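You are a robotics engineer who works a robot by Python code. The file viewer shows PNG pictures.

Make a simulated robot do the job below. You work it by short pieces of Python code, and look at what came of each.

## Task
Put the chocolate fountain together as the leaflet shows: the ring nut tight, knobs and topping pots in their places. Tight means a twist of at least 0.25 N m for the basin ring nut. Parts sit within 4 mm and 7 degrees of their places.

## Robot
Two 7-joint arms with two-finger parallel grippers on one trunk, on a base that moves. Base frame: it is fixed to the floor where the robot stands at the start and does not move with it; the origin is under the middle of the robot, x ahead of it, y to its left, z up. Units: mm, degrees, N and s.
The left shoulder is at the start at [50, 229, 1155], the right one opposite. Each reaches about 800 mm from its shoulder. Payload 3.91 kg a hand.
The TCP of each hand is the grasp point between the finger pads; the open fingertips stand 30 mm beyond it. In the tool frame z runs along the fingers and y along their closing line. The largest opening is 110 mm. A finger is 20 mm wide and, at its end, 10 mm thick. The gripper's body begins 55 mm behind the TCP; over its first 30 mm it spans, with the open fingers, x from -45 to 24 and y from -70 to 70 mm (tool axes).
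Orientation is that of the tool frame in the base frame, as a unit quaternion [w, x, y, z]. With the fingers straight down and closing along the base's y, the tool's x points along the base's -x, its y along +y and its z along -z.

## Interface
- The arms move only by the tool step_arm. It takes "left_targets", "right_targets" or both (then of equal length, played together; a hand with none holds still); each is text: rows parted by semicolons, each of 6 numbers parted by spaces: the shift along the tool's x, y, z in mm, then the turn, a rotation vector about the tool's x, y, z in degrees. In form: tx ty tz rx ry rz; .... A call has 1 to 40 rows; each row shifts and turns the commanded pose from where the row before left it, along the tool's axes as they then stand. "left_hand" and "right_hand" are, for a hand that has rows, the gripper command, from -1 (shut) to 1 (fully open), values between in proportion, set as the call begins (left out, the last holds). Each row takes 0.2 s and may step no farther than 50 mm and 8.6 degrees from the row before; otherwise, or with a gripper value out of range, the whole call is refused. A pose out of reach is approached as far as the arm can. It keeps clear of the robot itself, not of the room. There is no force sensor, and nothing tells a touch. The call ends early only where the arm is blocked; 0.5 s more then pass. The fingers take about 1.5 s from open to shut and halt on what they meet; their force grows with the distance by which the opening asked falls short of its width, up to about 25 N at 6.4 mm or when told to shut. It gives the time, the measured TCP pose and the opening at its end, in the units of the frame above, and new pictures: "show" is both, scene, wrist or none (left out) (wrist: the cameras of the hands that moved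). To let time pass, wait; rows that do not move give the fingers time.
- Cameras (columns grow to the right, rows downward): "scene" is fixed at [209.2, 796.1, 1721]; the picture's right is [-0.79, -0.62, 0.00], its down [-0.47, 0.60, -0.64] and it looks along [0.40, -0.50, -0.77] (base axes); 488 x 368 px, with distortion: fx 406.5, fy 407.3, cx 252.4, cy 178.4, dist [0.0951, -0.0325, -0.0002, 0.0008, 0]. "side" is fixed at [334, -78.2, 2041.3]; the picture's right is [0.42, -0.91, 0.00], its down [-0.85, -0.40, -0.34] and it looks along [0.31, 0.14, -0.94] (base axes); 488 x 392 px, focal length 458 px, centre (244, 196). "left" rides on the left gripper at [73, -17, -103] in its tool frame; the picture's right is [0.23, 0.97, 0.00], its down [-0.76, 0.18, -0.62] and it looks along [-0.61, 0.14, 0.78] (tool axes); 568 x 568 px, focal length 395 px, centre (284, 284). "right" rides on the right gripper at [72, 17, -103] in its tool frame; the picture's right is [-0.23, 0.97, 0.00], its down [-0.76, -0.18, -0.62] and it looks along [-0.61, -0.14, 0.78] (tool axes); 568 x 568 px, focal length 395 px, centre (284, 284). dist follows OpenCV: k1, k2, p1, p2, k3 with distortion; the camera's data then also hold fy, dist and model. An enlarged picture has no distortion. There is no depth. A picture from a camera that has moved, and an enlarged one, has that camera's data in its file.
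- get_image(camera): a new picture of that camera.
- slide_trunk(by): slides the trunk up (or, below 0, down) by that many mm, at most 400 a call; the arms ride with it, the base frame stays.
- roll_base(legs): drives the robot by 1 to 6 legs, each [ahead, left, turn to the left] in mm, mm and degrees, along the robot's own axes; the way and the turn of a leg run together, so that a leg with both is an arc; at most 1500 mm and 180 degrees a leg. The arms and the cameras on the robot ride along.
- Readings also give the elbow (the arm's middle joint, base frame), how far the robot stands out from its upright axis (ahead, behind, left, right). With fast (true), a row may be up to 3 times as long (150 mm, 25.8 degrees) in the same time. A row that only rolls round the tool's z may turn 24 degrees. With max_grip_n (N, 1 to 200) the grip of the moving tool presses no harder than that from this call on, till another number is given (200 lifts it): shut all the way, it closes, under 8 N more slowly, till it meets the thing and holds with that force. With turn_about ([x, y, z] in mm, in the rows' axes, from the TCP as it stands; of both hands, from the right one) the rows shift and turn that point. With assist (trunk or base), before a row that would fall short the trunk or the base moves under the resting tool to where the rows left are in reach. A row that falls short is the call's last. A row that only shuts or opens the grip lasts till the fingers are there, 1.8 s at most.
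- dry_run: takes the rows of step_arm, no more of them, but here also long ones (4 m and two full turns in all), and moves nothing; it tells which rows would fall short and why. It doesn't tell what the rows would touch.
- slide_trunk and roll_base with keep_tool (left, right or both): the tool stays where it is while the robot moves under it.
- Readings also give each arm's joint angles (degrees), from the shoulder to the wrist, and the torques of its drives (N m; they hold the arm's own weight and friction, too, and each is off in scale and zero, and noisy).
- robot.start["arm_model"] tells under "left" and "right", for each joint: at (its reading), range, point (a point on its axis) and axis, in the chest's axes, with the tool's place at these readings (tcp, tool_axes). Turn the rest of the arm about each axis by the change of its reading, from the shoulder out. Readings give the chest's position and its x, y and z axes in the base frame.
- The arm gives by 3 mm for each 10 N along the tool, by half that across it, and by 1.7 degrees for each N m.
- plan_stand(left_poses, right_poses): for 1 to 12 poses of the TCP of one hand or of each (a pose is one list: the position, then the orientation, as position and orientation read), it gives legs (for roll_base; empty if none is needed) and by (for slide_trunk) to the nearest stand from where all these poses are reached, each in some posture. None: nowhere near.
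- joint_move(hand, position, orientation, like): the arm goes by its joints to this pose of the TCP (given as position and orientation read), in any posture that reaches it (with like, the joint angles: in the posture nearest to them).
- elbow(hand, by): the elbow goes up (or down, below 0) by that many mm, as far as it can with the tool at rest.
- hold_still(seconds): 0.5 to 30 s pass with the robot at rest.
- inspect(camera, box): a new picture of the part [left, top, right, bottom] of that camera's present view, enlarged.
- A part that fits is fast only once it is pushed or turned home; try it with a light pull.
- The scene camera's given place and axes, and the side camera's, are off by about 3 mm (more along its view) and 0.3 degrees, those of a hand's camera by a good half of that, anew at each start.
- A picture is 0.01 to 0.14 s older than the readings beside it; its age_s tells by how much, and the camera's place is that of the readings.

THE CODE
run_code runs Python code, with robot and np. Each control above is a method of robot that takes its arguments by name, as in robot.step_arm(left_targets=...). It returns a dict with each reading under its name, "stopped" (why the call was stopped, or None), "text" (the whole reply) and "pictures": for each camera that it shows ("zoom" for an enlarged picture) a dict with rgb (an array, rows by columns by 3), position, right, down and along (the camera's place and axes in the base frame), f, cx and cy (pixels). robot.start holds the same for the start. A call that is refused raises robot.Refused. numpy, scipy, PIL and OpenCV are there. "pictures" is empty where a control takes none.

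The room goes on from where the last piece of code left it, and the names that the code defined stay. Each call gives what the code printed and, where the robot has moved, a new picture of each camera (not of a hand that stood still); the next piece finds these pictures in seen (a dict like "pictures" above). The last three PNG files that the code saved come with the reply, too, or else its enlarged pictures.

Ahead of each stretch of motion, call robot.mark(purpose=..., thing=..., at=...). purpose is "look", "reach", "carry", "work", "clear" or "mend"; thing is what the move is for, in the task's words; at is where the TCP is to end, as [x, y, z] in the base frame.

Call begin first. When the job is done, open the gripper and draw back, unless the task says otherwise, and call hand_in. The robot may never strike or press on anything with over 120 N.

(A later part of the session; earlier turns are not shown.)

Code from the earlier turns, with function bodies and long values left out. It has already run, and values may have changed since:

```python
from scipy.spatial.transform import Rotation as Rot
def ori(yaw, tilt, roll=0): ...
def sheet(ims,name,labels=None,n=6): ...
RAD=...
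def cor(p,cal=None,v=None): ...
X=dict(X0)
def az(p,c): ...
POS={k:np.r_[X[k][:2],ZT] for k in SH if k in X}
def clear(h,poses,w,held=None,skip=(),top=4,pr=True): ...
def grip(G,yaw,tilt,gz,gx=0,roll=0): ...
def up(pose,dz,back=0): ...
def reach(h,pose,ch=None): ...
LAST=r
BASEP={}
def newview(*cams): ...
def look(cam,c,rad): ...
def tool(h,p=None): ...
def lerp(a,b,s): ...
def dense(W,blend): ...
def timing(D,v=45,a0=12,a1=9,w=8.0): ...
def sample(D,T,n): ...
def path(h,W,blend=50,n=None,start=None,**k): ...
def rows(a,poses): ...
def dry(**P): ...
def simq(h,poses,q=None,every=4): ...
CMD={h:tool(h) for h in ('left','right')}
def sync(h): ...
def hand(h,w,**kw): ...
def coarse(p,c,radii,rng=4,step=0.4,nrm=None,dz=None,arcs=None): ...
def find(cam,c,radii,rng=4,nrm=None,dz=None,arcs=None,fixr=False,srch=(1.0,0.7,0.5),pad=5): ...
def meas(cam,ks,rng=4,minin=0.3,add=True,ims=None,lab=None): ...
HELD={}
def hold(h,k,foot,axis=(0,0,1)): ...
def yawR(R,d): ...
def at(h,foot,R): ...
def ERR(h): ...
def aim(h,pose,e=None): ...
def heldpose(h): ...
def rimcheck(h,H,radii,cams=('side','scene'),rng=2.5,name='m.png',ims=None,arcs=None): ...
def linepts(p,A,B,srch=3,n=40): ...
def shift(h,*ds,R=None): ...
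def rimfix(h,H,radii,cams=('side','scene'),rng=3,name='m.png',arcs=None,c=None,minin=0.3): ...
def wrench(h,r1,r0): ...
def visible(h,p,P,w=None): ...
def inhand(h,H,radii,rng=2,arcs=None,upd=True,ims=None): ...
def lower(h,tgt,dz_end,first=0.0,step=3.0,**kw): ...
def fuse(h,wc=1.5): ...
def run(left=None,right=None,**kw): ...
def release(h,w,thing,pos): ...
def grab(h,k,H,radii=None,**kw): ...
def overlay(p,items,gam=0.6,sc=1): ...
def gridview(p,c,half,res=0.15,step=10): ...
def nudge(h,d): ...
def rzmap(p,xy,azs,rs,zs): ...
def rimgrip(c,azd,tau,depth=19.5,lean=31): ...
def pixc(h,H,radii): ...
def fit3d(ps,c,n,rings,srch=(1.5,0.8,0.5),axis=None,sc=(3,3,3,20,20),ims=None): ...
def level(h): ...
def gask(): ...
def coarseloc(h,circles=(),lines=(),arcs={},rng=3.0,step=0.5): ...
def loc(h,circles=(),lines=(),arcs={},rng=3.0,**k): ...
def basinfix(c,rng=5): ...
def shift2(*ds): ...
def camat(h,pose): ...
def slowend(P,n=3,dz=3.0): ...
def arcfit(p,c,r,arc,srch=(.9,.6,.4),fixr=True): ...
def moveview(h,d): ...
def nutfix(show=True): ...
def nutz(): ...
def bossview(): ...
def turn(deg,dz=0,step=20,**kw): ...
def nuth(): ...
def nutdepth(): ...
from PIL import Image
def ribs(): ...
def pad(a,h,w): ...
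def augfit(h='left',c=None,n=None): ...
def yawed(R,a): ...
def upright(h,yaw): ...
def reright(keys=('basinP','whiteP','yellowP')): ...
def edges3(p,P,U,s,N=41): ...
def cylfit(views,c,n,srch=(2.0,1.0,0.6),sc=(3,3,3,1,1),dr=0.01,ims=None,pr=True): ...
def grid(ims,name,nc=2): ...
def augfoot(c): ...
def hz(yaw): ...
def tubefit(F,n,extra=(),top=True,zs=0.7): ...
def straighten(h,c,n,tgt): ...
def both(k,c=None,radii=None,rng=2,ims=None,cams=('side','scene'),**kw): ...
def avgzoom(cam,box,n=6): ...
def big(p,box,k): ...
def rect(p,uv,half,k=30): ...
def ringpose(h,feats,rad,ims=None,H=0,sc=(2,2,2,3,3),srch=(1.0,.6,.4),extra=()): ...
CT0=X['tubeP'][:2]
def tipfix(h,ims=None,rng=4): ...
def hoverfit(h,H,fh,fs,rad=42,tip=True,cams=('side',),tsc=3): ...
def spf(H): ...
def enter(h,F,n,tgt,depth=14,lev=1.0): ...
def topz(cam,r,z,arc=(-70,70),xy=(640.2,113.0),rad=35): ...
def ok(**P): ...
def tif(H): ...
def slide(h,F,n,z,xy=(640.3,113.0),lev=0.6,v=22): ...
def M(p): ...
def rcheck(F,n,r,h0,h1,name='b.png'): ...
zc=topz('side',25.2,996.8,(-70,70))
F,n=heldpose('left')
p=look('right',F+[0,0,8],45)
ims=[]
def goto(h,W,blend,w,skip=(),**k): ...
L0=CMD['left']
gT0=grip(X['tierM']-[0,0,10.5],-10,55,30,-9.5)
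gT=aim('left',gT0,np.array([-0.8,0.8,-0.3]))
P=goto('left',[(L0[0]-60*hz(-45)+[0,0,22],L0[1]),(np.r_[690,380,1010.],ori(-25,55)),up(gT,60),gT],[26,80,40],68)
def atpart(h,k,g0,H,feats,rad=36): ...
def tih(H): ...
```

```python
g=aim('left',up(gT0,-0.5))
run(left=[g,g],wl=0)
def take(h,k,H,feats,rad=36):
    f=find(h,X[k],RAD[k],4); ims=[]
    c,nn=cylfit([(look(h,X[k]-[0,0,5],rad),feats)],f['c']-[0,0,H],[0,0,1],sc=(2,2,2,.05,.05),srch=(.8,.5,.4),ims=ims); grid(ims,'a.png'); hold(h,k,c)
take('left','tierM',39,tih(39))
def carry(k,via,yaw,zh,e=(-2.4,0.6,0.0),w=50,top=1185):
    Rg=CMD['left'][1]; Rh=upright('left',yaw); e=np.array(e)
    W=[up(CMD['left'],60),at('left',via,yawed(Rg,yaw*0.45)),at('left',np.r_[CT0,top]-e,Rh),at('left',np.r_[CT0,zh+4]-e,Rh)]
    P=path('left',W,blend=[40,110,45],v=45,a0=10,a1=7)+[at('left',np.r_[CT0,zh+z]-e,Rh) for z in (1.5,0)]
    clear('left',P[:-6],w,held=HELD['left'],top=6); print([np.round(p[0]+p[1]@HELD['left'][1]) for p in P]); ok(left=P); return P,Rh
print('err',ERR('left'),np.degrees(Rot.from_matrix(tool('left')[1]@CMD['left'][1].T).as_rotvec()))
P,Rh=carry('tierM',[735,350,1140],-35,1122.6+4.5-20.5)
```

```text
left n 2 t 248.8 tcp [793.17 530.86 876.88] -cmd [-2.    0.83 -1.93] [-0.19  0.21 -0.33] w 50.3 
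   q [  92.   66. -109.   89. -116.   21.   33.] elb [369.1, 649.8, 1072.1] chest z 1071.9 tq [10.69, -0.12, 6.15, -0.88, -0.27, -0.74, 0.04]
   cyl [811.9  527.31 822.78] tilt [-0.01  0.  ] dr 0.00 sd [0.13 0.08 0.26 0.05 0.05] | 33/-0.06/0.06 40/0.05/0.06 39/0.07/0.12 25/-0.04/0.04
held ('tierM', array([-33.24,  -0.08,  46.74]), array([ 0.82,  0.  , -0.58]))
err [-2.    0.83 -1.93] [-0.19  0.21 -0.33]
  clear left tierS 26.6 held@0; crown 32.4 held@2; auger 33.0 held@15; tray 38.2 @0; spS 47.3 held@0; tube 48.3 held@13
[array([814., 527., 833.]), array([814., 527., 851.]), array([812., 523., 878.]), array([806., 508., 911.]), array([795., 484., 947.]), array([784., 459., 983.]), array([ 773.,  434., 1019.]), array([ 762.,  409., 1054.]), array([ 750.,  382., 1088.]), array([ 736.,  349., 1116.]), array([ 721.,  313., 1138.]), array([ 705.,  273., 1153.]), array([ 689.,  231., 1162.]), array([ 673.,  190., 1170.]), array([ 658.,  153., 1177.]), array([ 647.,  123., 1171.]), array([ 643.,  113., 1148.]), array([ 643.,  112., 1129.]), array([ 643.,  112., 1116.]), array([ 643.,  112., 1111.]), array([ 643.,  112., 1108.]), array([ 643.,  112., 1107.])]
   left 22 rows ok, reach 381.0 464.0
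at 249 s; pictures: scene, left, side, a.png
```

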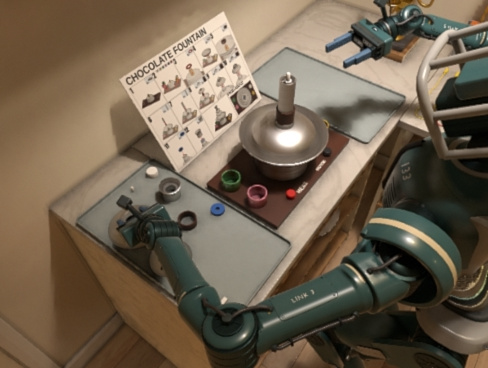

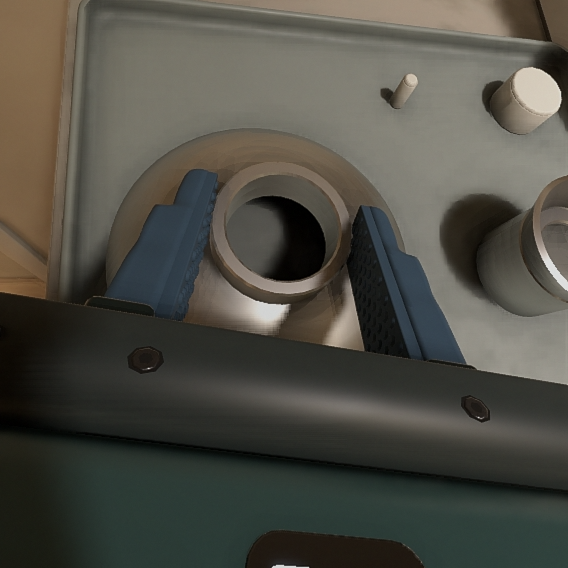

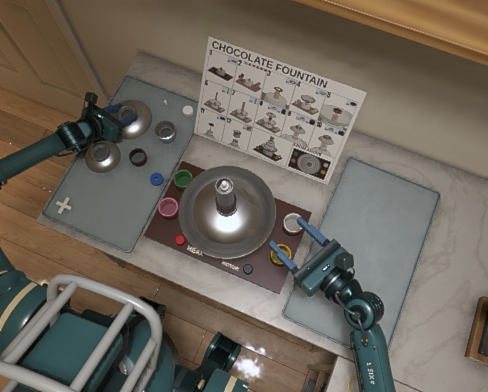

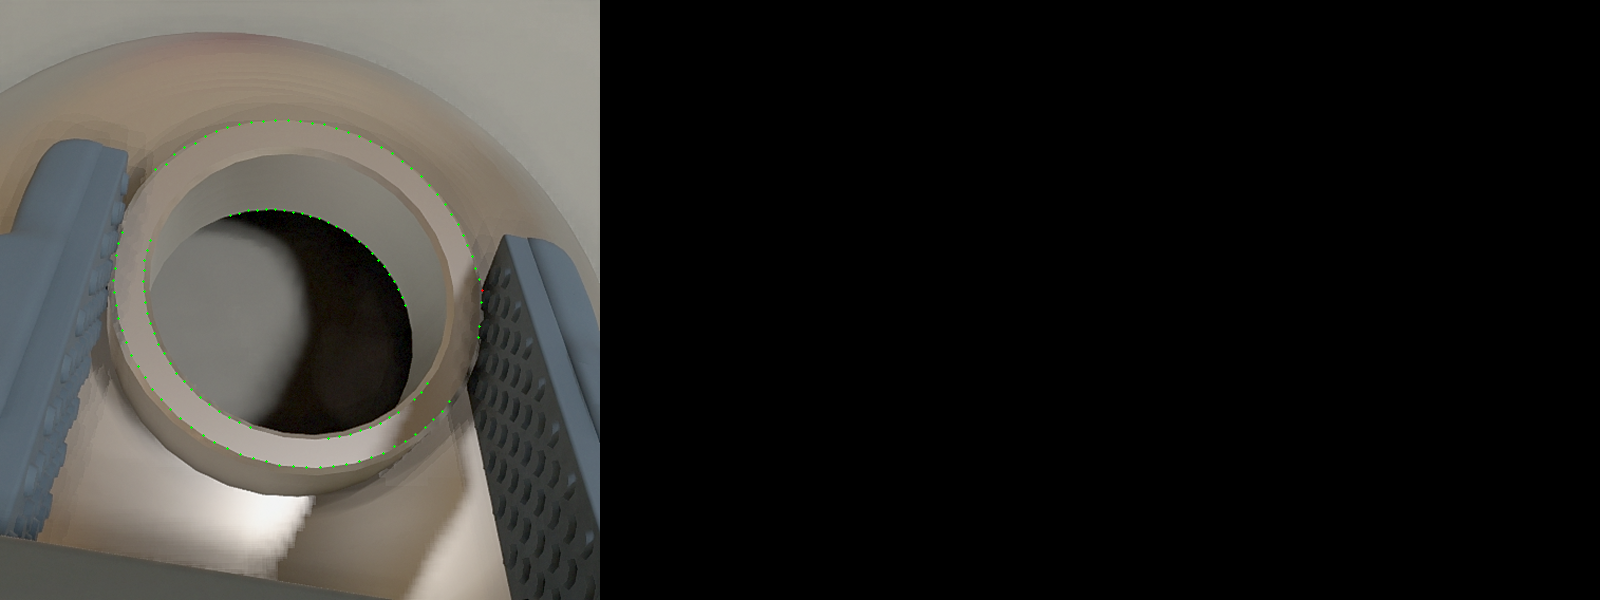

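```python
robot.mark(purpose='carry',thing='middle tier',at=at('left',np.r_[CT0,1033.3-20.5],Rh)[0].round(0).tolist())
run(left=P); newview('side','scene','right')
F,n=heldpose('left'); print('foot by hand pose',F,np.degrees(n[:2]))
def tis(H): return [('ring',25.2,H,(110,250)),('ring',20.5,H-17.7,(130,230))]
F,n=hoverfit('left',39,tih(39),tis(39),rad=36,tsc=0.4)
def tubein(h):
    a=az(cor(BASEP[h]),CT0); f=find(h,X['tubeP']+[0,0,.4],[17.4,19.25],1.5,arcs=[[(a+120,a+240)]]*2,fixr=True); print('   tube in the hand camera',f['c'],'%.2f'%f['inl']); return f['c']
tubein('left'); print('bore foot',F+20.5*n)
Image.fromarray(overlay(look('right',F+[0,0,10],75),[],sc=1.3)).save('b.png')
```

```text
left n 22 t 253.8 tcp [ 627.18  126.6  1160.19] -cmd [-2.14  0.58 -0.51] [ 0.17  0.41 -0.18] w 50.3 
   q [126.  32. -92. 110. -91.  52.  44.] elb [442.8, 524.9, 1228.6] chest z 1071.3 tq [9.98, 0.18, 5.36, -4.07, -0.78, -0.82, 0.0]
foot by hand pose [ 640.13  113.15 1105.96] [ 0.41 -0.17]
   tip: view moved [-0.   -0.65  0.  ] r [4.76] 0.82
   cyl [ 640.4   112.01 1105.3 ] tilt [0.15 0.24] dr 0.00 sd [0.2  0.25 0.35 0.25 0.27] | 40/-0.04/0.04 40/0.03/0.04 39/0.13/0.14 25/-0.09/0.09
   in tool moved [-0.23  0.14  0.83] tilt [-0.26  0.41]
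   cyl [ 640.23  112.64 1105.29] tilt [0.15 0.24] dr -0.00 sd [0.14 0.13 0.3  0.05 0.05] | 35/0.06/0.11 25/-0.05/0.09
   along the tip ray -0.97 left over [-0.25  0.09 -0.07]
  foot [ 640.08  112.41 1106.14] tilt [0.15 0.24] err [-2.47  0.33  0.34]
   tube in the hand camera [ 640.4   112.72 1123.  ] 0.97
bore foot [ 640.13  112.5  1126.64]
at 254 s; pictures: scene, left, side, a.png, b.png
```

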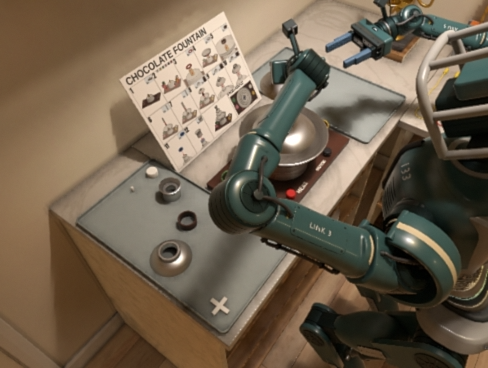

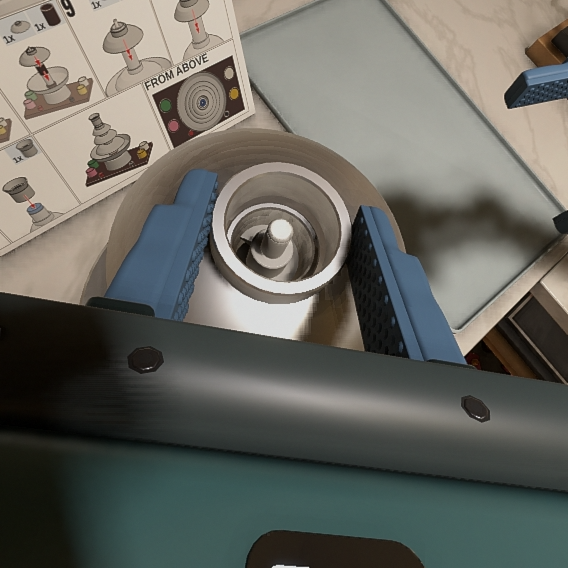

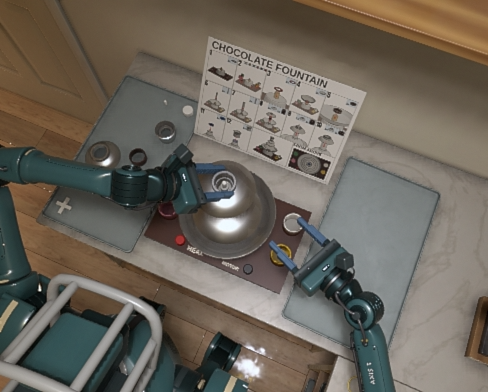

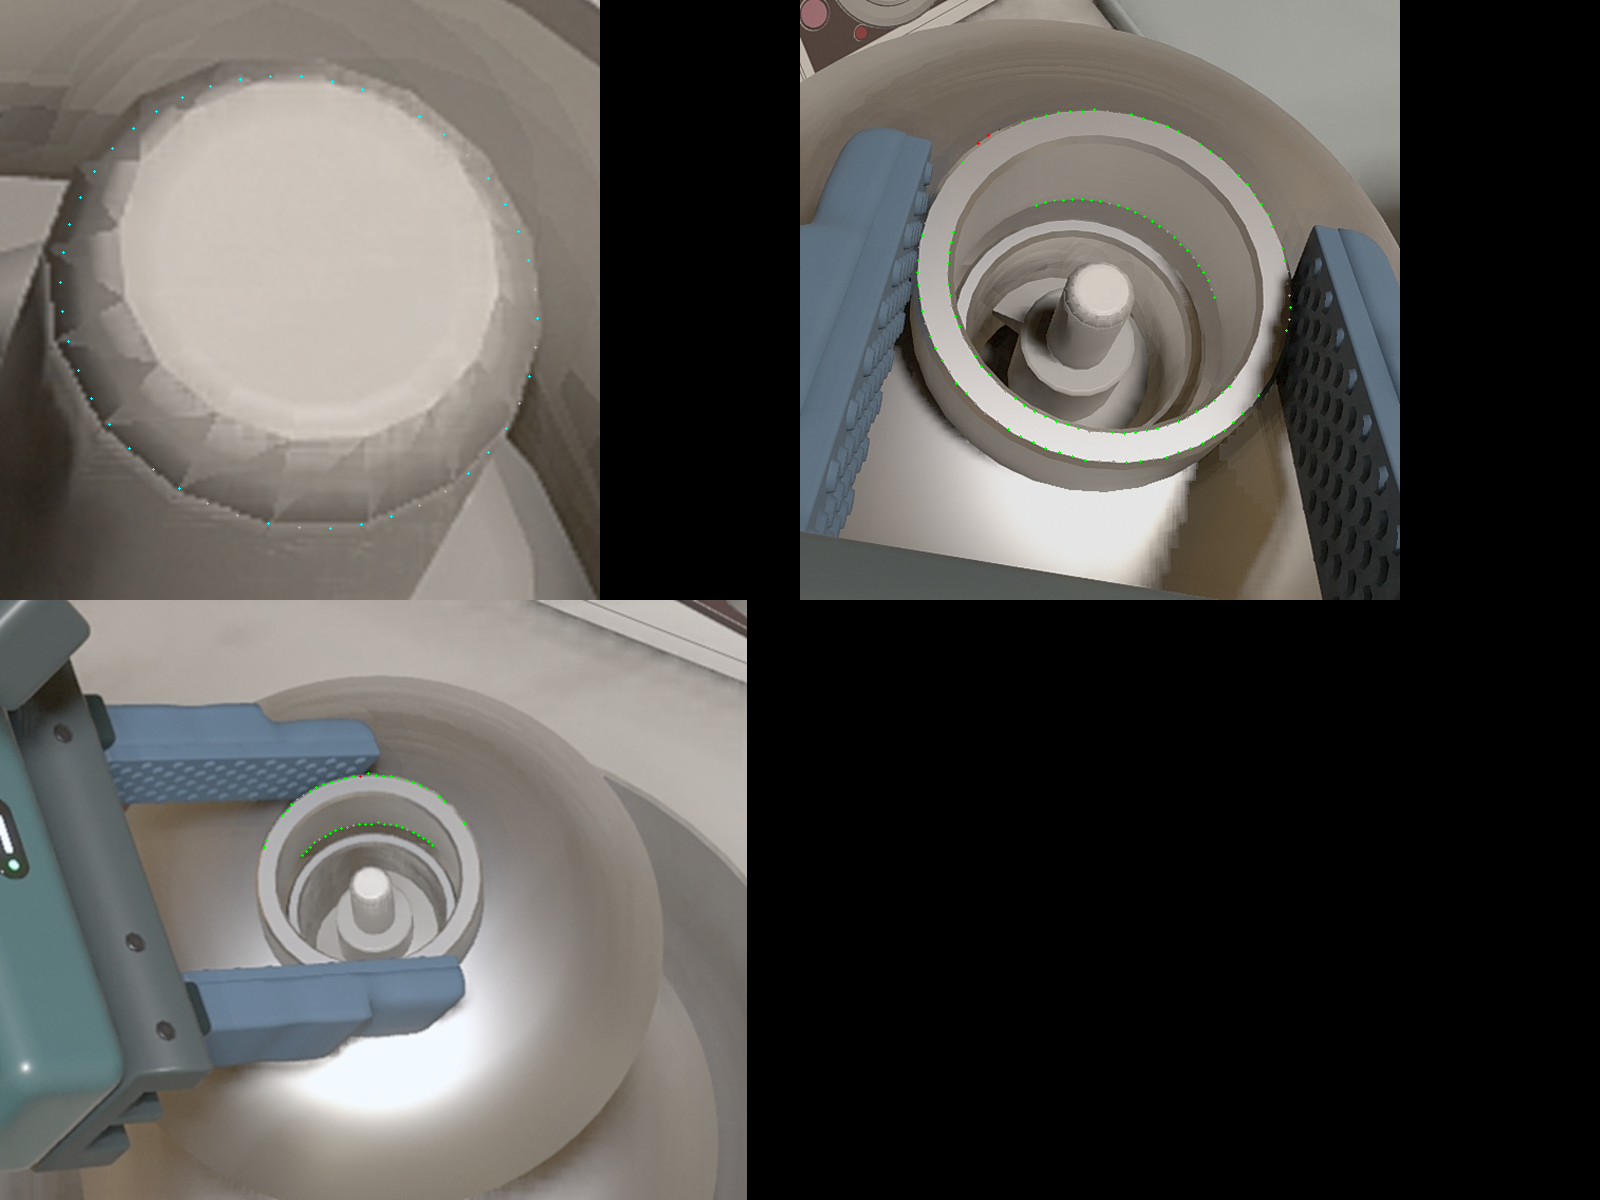

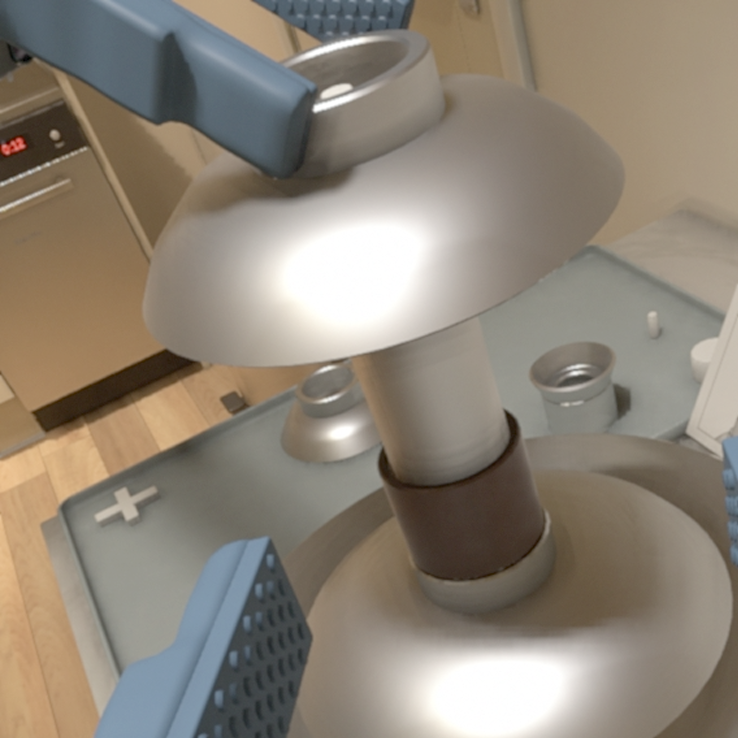

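```python
def thread(h,B,n,tgt,zend,lev=0.5,v=20):
    """B: centre of the bore's foot; slowly over the tube's top, then down till B is at zend"""
    g=straighten(h,B,n*lev+np.r_[0,0,1-lev],np.r_[tgt[:2],B[2]]); gap=B[2]-tgt[2]; D=B[2]-zend
    zs=[0.5,max(gap-2,1),gap+0.5,gap+3.5,gap+8]; s=4.5
    while D-zs[-1]>4.5:
        s=min(s+4,v,max(2.5,np.sqrt(2*3.0*(D-zs[-1]))-2.5)); zs.append(min(zs[-1]+s,D-2))
    zs+=[D-1.5,D] if D-zs[-1]>2.5 else [D]
    P=[up(g,-z) for z in zs]
    if np.linalg.norm(g[0]-CMD[h][0])>2: P=[lerp(CMD[h],g,0.7)]+P[1:]
    print('  ',np.round(zs,1)); ok(**{h:P}); r0=LAST; run(**{h:P}); print('  force',wrench(h,LAST,r0)); newview('side','scene','right')
thread('left',F+20.5*n,n,np.r_[640.4,112.9,1122.6],1033.3-1.2)
F,n=heldpose('left'); print('foot by hand pose',F,np.degrees(n[:2]))
print(topz('side',25.2,F[2]+39,(-60,60)))
Image.fromarray(overlay(look('right',F+[0,0,10],75),[],sc=1.3)).save('b.png')
```

```text
[ 0.5  2.   4.5  7.5 12.  20.5 33.  49.5 63.5 74.6 83.1 88.9 92.2 94.5]
   left 14 rows ok, reach 342.0 380.0
left n 14 t 256.8 tcp [ 626.34  126.07 1068.28] -cmd [-3.2  -0.28  2.11] [-0.04  0.12 -0.28] w 50.3 
   q [ 118.   34.  -99.  119. -109.   46.   57.] elb [458.9, 530.7, 1193.8] chest z 1070.2 tq [8.41, 0.07, 4.21, -2.59, -0.25, -0.27, -0.04]
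  force [ 3.08 -3.12  2.93]
foot by hand pose [ 639.9   112.02 1013.49] [-0.21  0.33]
(np.float64(25.2), np.float64(1052.67), 0.06)
at 257 s; pictures: scene, left, side, b.png
```

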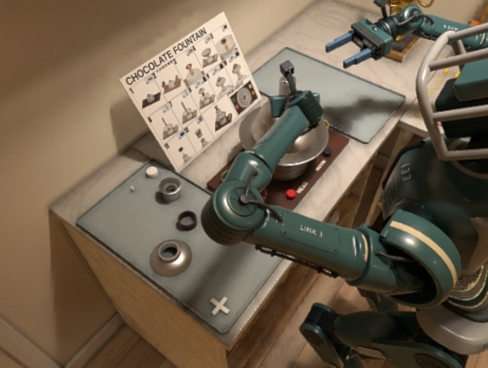

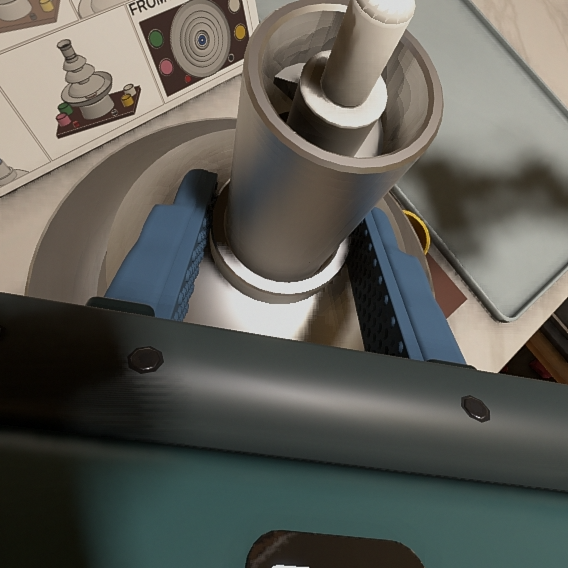

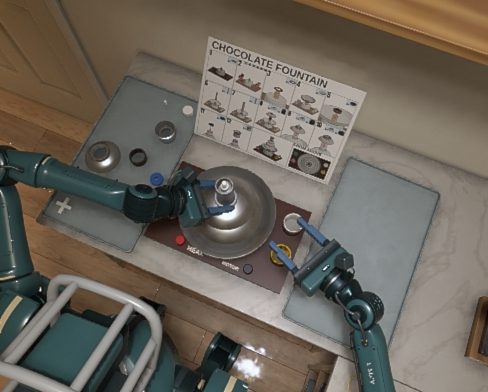

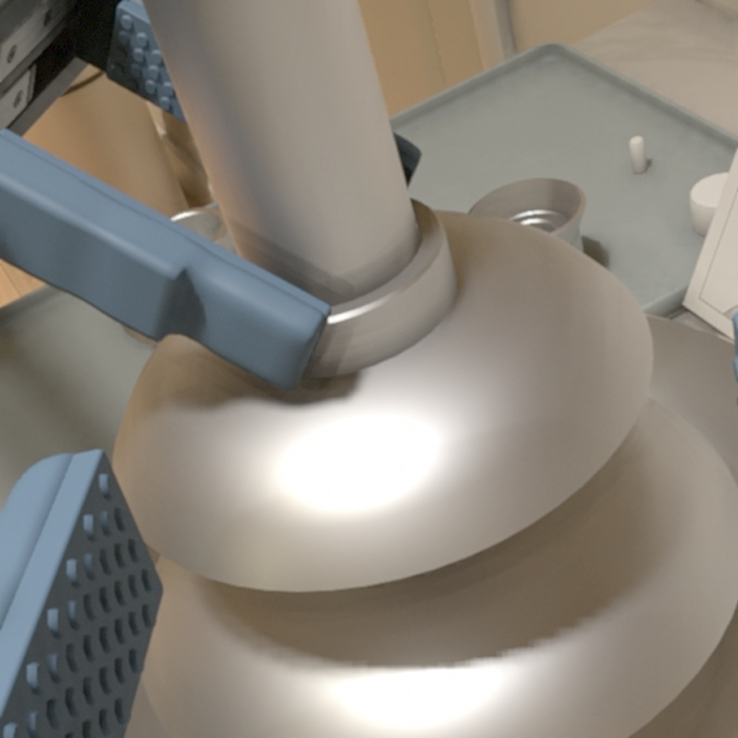

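```python
POS['tierM']=np.r_[640.3,113.0,1013.2]
ims=[]; c=both('spS',ims=ims); sheet(ims,'m.png'); print(X['spS'])
for yaw in (-25,-10,5):
    g=grip(X['spS']-[0,0,14.5],yaw,55,30,-9.5); print('spS',yaw,reach('left',g),end=' '); clear('left',[g],66,top=5)
g0=grip(X['spS']-[0,0,14.5],-10,55,30,-9.5); g=aim('left',g0,np.array([-2.2,0.5,-1.8]))
L0=CMD['left']
P=goto('left',[(L0[0]-62*hz(-45)+[0,0,15],L0[1]),(np.r_[660,350,1020.],ori(-25,55)),up(g,60),g],[26,80,40],66)
q=simq('left',P); print([np.round(p[0]) for p in P])
```

```text
spS side [709.74 435.62 845.4 ] [20.54 24.34] 1.00
   spS scene [709.61 435.62 845.4 ] [20.52 24.35] 0.93
   tri (array([709.69, 435.61, 845.38]), array([0.06, 0.06]))
[709.59 435.57 845.4 ]
spS -25 372.0   clear left tierS 6.6 motor@0; tray 7.2 @0; spS 8.5 tip+@0; blue 23.9 tip+@0; crown 71.6 tip-@0
spS -10 346.0   clear left tray 7.2 @0; spS 8.6 tip+@0; tierS 15.5 fing-@0; blue 22.6 fing+@0; crown 67.0 tip+@0
spS 5 335.0   clear left tray 7.2 @0; spS 8.5 tip+@0; tierS 16.0 tip-@0; blue 20.4 fing+@0; crown 57.7 tip+@0
  clear left tierM 5.2 tip+@0; spS 8.5 tip-@15; tray 9.0 @17; tube 11.2 tip+@0; spM 13.0 tip+@0; auger 15.5 tip+@0
   left 18 rows ok, reach 286.0 347.0
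    0 [ 119.   35.  -99.  121. -110.   46.   57.] elb [ 456.  537. 1194.] 
    4 [ 120.   56. -102.  131. -110.   48.   53.] elb [ 387.  621. 1161.] 
    8 [ 112.   72. -110.  127. -125.   45.   52.] elb [ 331.  663. 1106.] 
    12 [  99.   74. -113.  121. -146.   40.   67.] elb [ 328.  666. 1080.] 
    16 [  92.   72. -113.  119. -156.   38.   74.] elb [ 336.  663. 1066.] 
    17 [  92.   72. -113.  119. -156.   37.   74.] elb [ 336.  663. 1066.] 
[array([ 624.,  132., 1068.]), array([ 610.,  146., 1073.]), array([ 593.,  170., 1078.]), array([ 601.,  208., 1068.]), array([ 618.,  247., 1055.]), array([ 634.,  287., 1041.]), array([ 649.,  324., 1025.]), array([ 662.,  355., 1005.]), array([672., 381., 983.]), array([679., 402., 960.]), array([686., 419., 939.]), array([690., 431., 919.]), array([692., 436., 900.]), array([693., 438., 884.]), array([693., 438., 872.]), array([693., 438., 864.]), array([693., 438., 860.]), array([693., 438., 858.])]
at 257 s; pictures: scene, side, m.png
```

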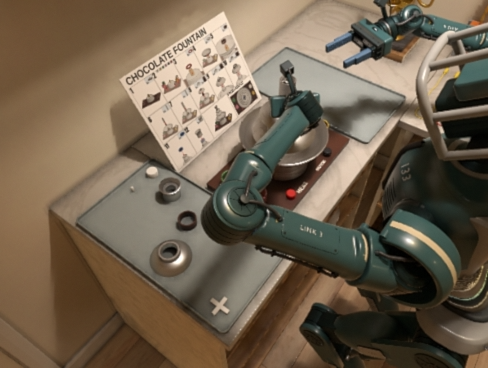

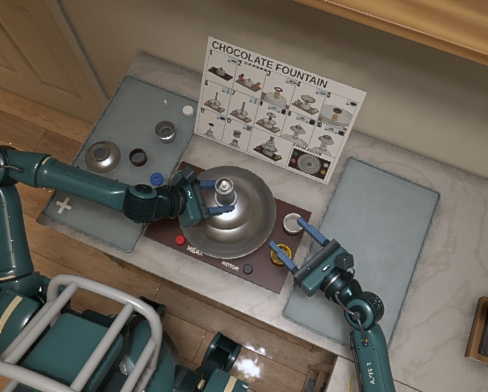

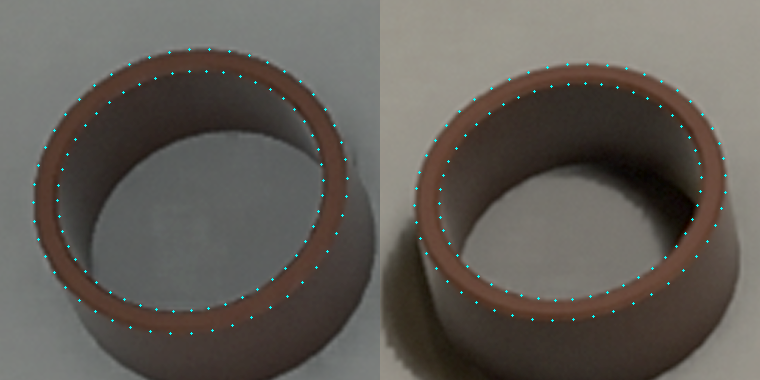

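```python
X['spS']=np.r_[709.68,435.61,845.4]
g0=grip(X['spS']-[0,0,14.5],-14,55,30,-9.5); g=aim('left',g0,np.array([-2.2,0.5,-1.8]))
P=goto('left',[(L0[0]-62*hz(-45)+[0,0,15],L0[1]),(np.r_[660,350,1020.],ori(-27,55)),up(g,60),g],[26,80,40],66)
robot.mark(purpose='clear',thing='middle tier',at=P[2][0].round(0).tolist())
hand('left',66,quiet=True); HELD.pop('left')
robot.mark(purpose='reach',thing='short spacer',at=g[0].round(0).tolist())
run(left=P); newview('side','scene')
X['spS']=X['spS']+[0,0,0.8]; RAD['spS']=[21.25,23.65]
atpart('left','spS',g0,22.9,spf(22.9)[0][:4])
print('tier M collar',topz('side',25.2,1052,(-60,60)),topz('scene',25.2,1052,(-70,70)))
```

```text
clear left tierM 5.2 tip+@0; spS 8.4 tip+@15; tray 9.0 @17; tube 11.2 tip+@0; spM 13.0 tip+@0; tierS 14.0 rail@17
   left 18 rows ok, reach 287.0 353.0
left n 18 t 261.4 tcp [692.75 439.59 856.44] -cmd [-0.58 -0.15 -1.25] [-0.28  0.41 -0.44] w 66.5 
   q [  89.   73. -111.  117. -153.   32.   68.] elb [331.9, 663.6, 1066.9] chest z 1074.5 tq [7.66, 0.25, 5.78, 0.01, -0.55, -0.49, 0.01]
   cyl [710.15 436.17 823.47] tilt [ 0.01 -0.  ] dr -0.00 sd [0.1  0.08 0.22 0.05 0.05] | 33/0.04/0.05 35/-0.07/0.07 35/0.08/0.08 28/-0.05/0.08
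   hand - wanted [ 1.15 -1.21  0.38] in tool [1.12 0.9  0.94] err [-1.05 -0.71 -1.42]
tier M collar (np.float64(25.2), np.float64(1051.77), 0.1) (np.float64(25.2), np.float64(1052.87), 0.14)
at 261 s; pictures: scene, left, side, a.png
```

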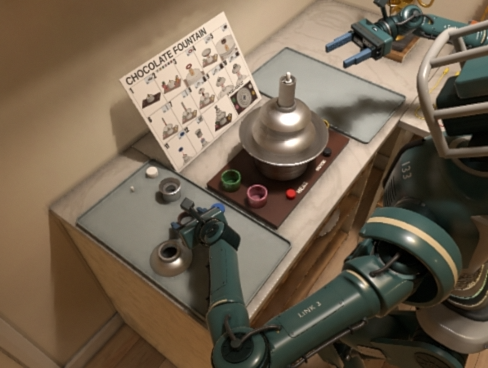

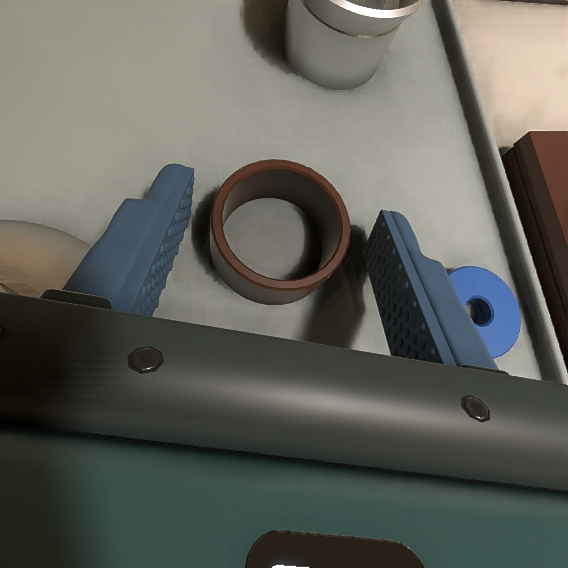

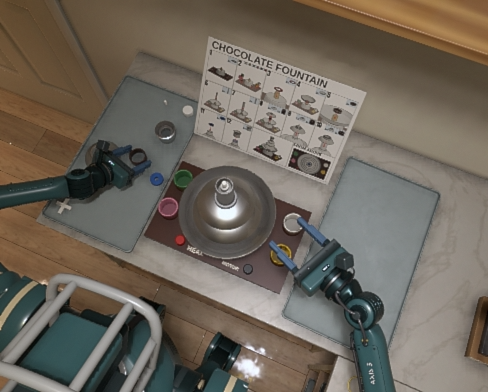

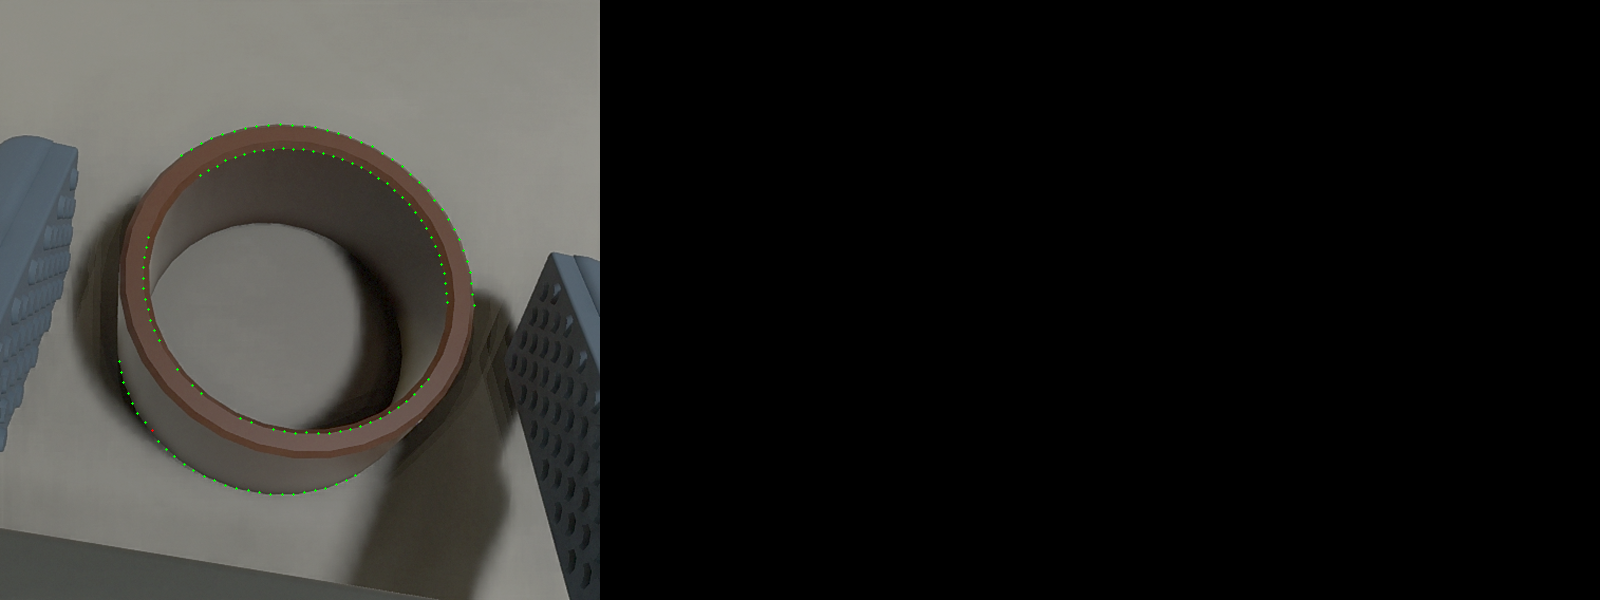

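```python
r=hand('left',0,quiet=True); print(r['left_grip_width']); assert 45<r['left_grip_width']<50
take('left','spS',22.9,spf(22.9)[0][:4])
P,Rh=carry('spS',[675,310,1130],-31,1127,w=48)
robot.mark(purpose='carry',thing='short spacer',at=at('left',np.r_[CT0,1052],Rh)[0].round(0).tolist())
run(left=P); newview('side','scene','right')
F,n=heldpose('left'); print('foot by hand pose',F,np.degrees(n[:2]))
F,n=hoverfit('left',22.9,spf(22.9)[0],spf(22.9)[1][1:],rad=36,tsc=0.4); tubein('left'); rcheck(F,n,24.5,1,20)
```

```text
47.4
   cyl [709.89 434.83 823.08] tilt [ 0. -0.] dr -0.00 sd [0.1  0.08 0.22 0.05 0.05] | 29/0.03/0.03 35/-0.06/0.06 34/0.07/0.08 28/-0.04/0.08
held ('spS', array([-16.66,  -0.04,  33.43]), array([ 0.82,  0.01, -0.58]))
  clear left tray 16.7 @0; tierS 21.0 rail@0; blue 35.2 tip+@0; auger 37.4 held@13; tube 48.9 held@12; crown 51.8 held@1
[array([711., 435., 833.]), array([711., 435., 849.]), array([710., 433., 875.]), array([707., 423., 909.]), array([702., 404., 947.]), array([696., 384., 985.]), array([ 691.,  364., 1024.]), array([ 685.,  343., 1061.]), array([ 679.,  316., 1095.]), array([ 672.,  284., 1123.]), array([ 665.,  246., 1145.]), array([ 658.,  205., 1159.]), array([ 652.,  169., 1169.]), array([ 647.,  138., 1176.]), array([ 643.,  117., 1166.]), array([ 643.,  112., 1148.]), array([ 643.,  112., 1136.]), array([ 643.,  112., 1131.]), array([ 643.,  112., 1128.]), array([ 643.,  112., 1127.])]
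   left 20 rows ok, reach 321.0 402.0
left n 20 t 267.0 tcp [ 627.78  125.76 1160.02] -cmd [-2.55  0.7   0.11] [ 0.11  0.29 -0.45] w 47.4 
   q [125.  33. -92. 110. -91.  52.  45.] elb [445.8, 525.4, 1227.8] chest z 1075.3 tq [9.66, -0.17, 5.33, -3.74, -0.67, -0.66, 0.0]
foot by hand pose [ 639.88  113.12 1127.02] [ 0.29 -0.11]
   tip: view moved [-0.05 -0.04  0.  ] r [4.71] 0.77
   cyl [ 639.78  113.11 1127.1 ] tilt [ 0.5  -0.36] dr -0.00 sd [0.11 0.12 0.21 0.25 0.28] | 35/0.01/0.03 35/-0.06/0.06 29/0.02/0.03 27/0.01/0.05 18/0.36/0.36
   in tool moved [ 0.02  0.02 -0.09] tilt [ 0.21 -0.26]
   cyl [ 639.58  113.63 1127.11] tilt [ 0.51 -0.36] dr 0.00 sd [0.14 0.12 0.3  0.05 0.05] | 33/-0.11/0.11 31/-0.04/0.10 22/0.26/0.26
   along the tip ray -0.79 left over [-0.26  0.09 -0.07]
  foot [ 639.49  113.45 1127.78] tilt [ 0.5  -0.36] err [-2.89  1.    0.79]
   tube in the hand camera [ 640.27  112.61 1123.  ] 0.97
   cyl [ 640.1   113.14 1122.6 ] tilt [ 0.   -0.14] dr -0.00 sd [0.15 0.28 0.01 0.46 0.22] | 30/-0.07/0.08 26/-0.04/0.06
   cyl [ 638.61  113.44 1127.78] tilt [ 0.5 -0.4] dr 0.00 sd [0.17 0.29 0.01 0.95 0.62] | 30/-0.00/0.04 16/-0.00/0.30
   across the right view: off -1.52 tilt 0.55 mine -0.88 0.57
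at 267 s; pictures: scene, left, side, a.png, b.png
```

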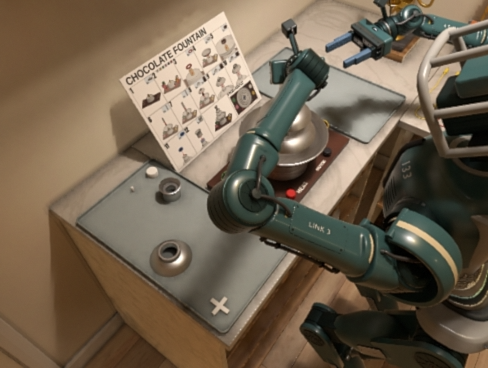

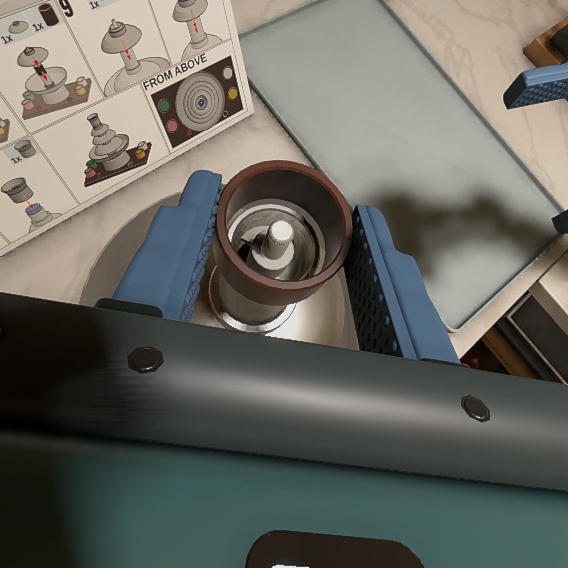

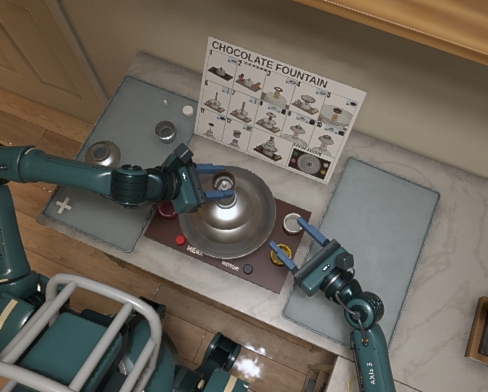

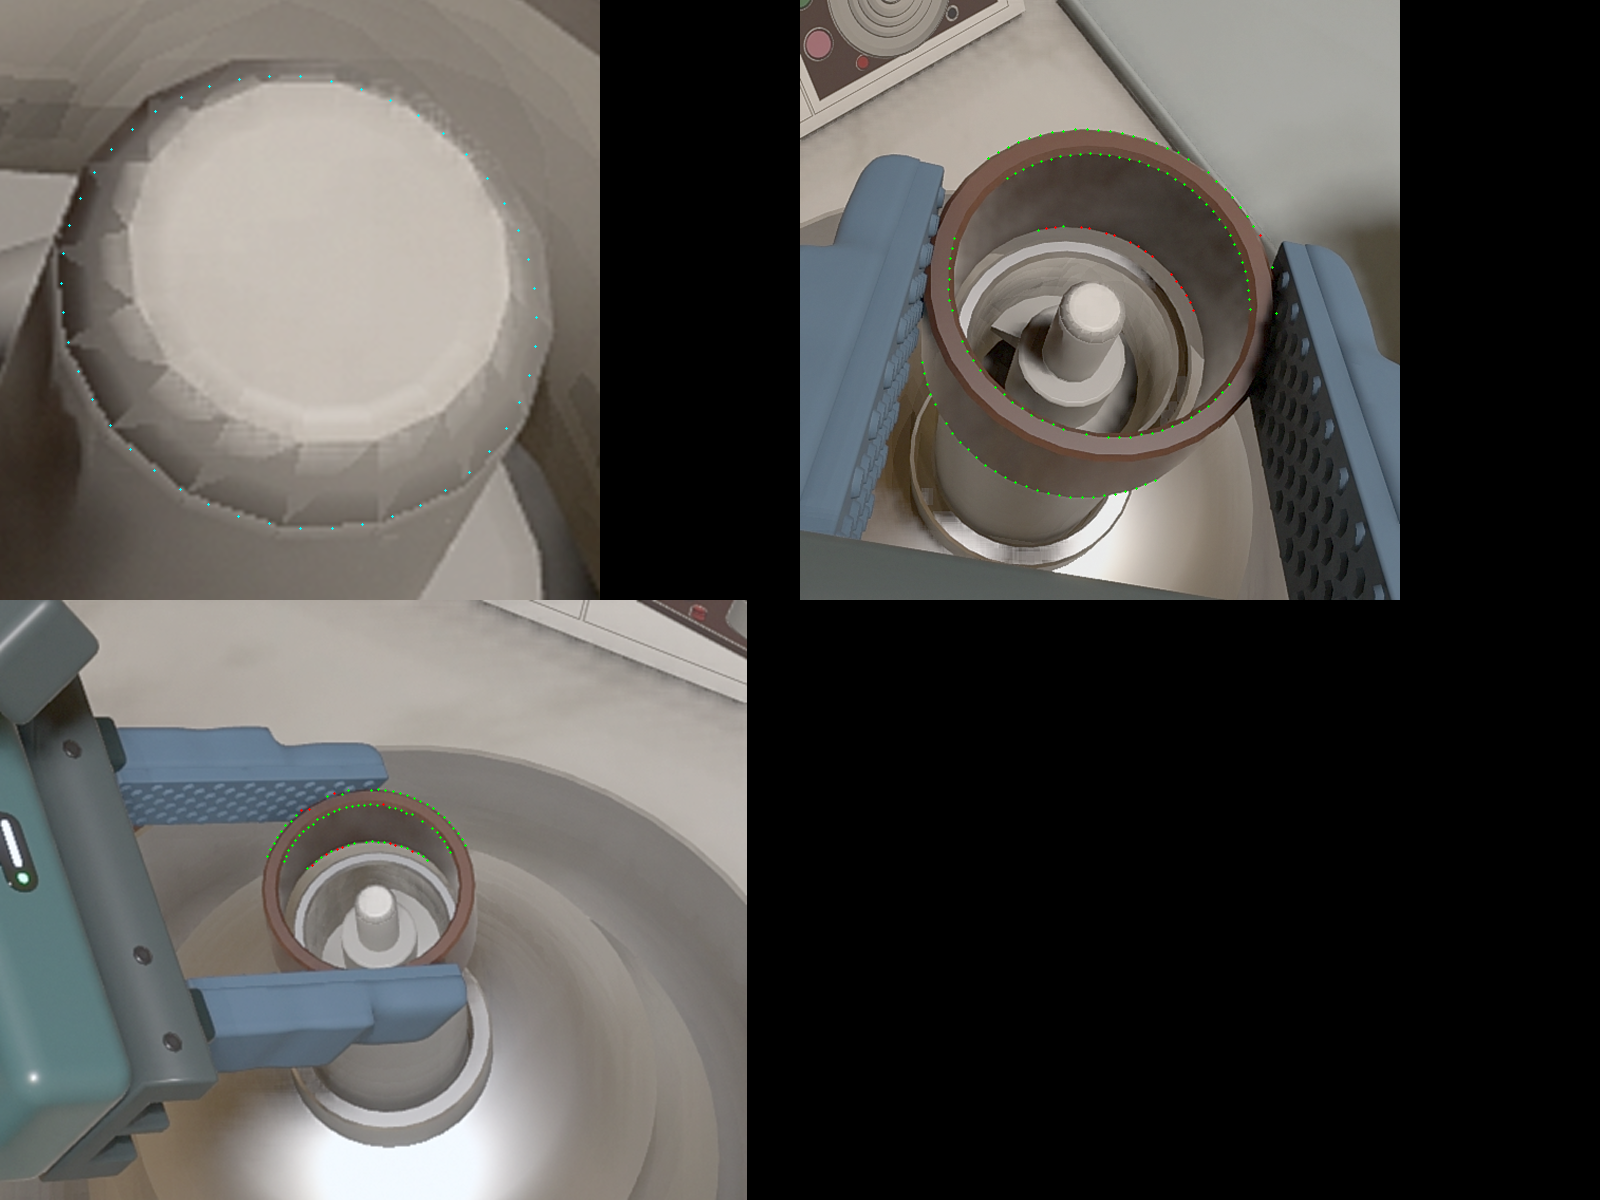

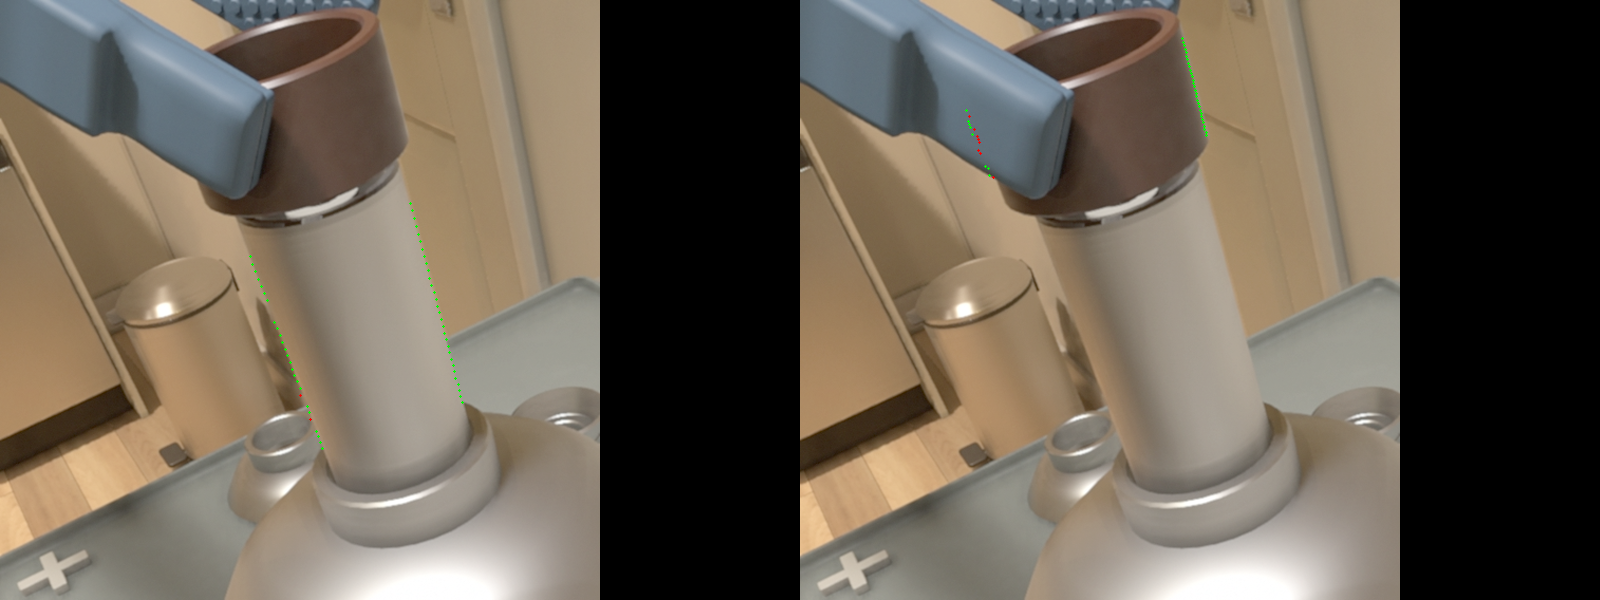

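```python
thread('left',F,n,np.r_[640.55,112.95,1122.6],1052.0-1.3)
F,n=heldpose('left'); print('foot by hand pose',F,np.degrees(n[:2]))
print(topz('side',23.65,F[2]+22.9,(-60,60)))
Image.fromarray(overlay(look('right',F+[0,0,10],50),[],sc=1.3)).save('b.png')
POS['spS']=np.r_[640.3,113.0,1052.0]
for yaw in (-35,-20,-5):
    g=grip(X['tierS']-[0,0,10.5],yaw,55,30,-9.5); print('tierS',yaw,reach('left',g),end=' '); clear('left',[g],68,top=5)
g0=grip(X['tierS']-[0,0,10.5],-25,55,30,-9.5); g=aim('left',g0,np.array([-1.5,-0.2,-1.7]))
L0=CMD['left']
P=goto('left',[(L0[0]-62*hz(-45)+[0,0,10],L0[1]),(np.r_[635,400,1020.],ori(-33,55)),up(g,60),g],[26,80,40],68)
q=simq('left',P)
```

```text
[ 0.5  3.2  5.7  8.7 13.2 21.7 34.2 47.7 58.5 66.6 72.  75.  77.1]
   left 13 rows ok, reach 349.0 381.0
left n 13 t 269.7 tcp [ 628.33  125.07 1086.51] -cmd [-2.93  0.41  3.75] [-0.38 -0.14 -0.38] w 47.4 
   q [ 118.   34.  -97.  118. -108.   46.   56.] elb [459.9, 531.9, 1201.0] chest z 1075.4 tq [6.24, -0.7, 2.56, -0.93, 0.65, 0.05, -0.01]
  force [ 5.44 -3.01  7.45]
foot by hand pose [ 640.77  112.09 1053.88] [-0.18  0.31]
(np.float64(23.65), np.float64(1074.14), 0.19)
tierS -35 412.0   clear left tierS 5.0 tip+@0; tray 24.1 @0; cross 61.4 motor@0; blue 121.7 tip+@0; crown 151.0 tip+@0
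tierS -20 372.0   clear left tierS 5.0 tip-@0; tray 24.1 @0; cross 61.5 motor@0; blue 118.1 tip+@0; crown 140.1 tip+@0
tierS -5 339.0   clear left tierS 5.1 tip-@0; tray 24.1 @0; cross 64.4 motor@0; blue 116.0 tip+@0; crown 130.5 tip+@0
  clear left tierS 6.5 tip+@19; spS 7.7 tip+@0; tierM 10.1 tip+@0; tube 12.2 tip+@0; auger 16.5 tip+@0; tray 25.8 @19
   left 20 rows ok, reach 282.0 385.0
    0 [ 119.   35.  -97.  119. -107.   47.   56.] elb [ 456.  536. 1200.] 
    4 [ 120.   58. -100.  132. -104.   47.   46.] elb [ 379.  628. 1162.] 
    8 [ 115.   84. -106.  127.  -96.   41.   16.] elb [ 273.  680. 1093.] 
    12 [ 109.   93. -111.  115.  -87.   33.   -7.] elb [ 229.  684. 1070.] 
    16 [ 103.   92. -117.  110.  -82.   22.  -16.] elb [ 233.  684. 1069.] 
    19 [ 101.   91. -118.  109.  -82.   20.  -17.] elb [ 236.  684. 1069.]
at 270 s; pictures: scene, left, side, b.png
```

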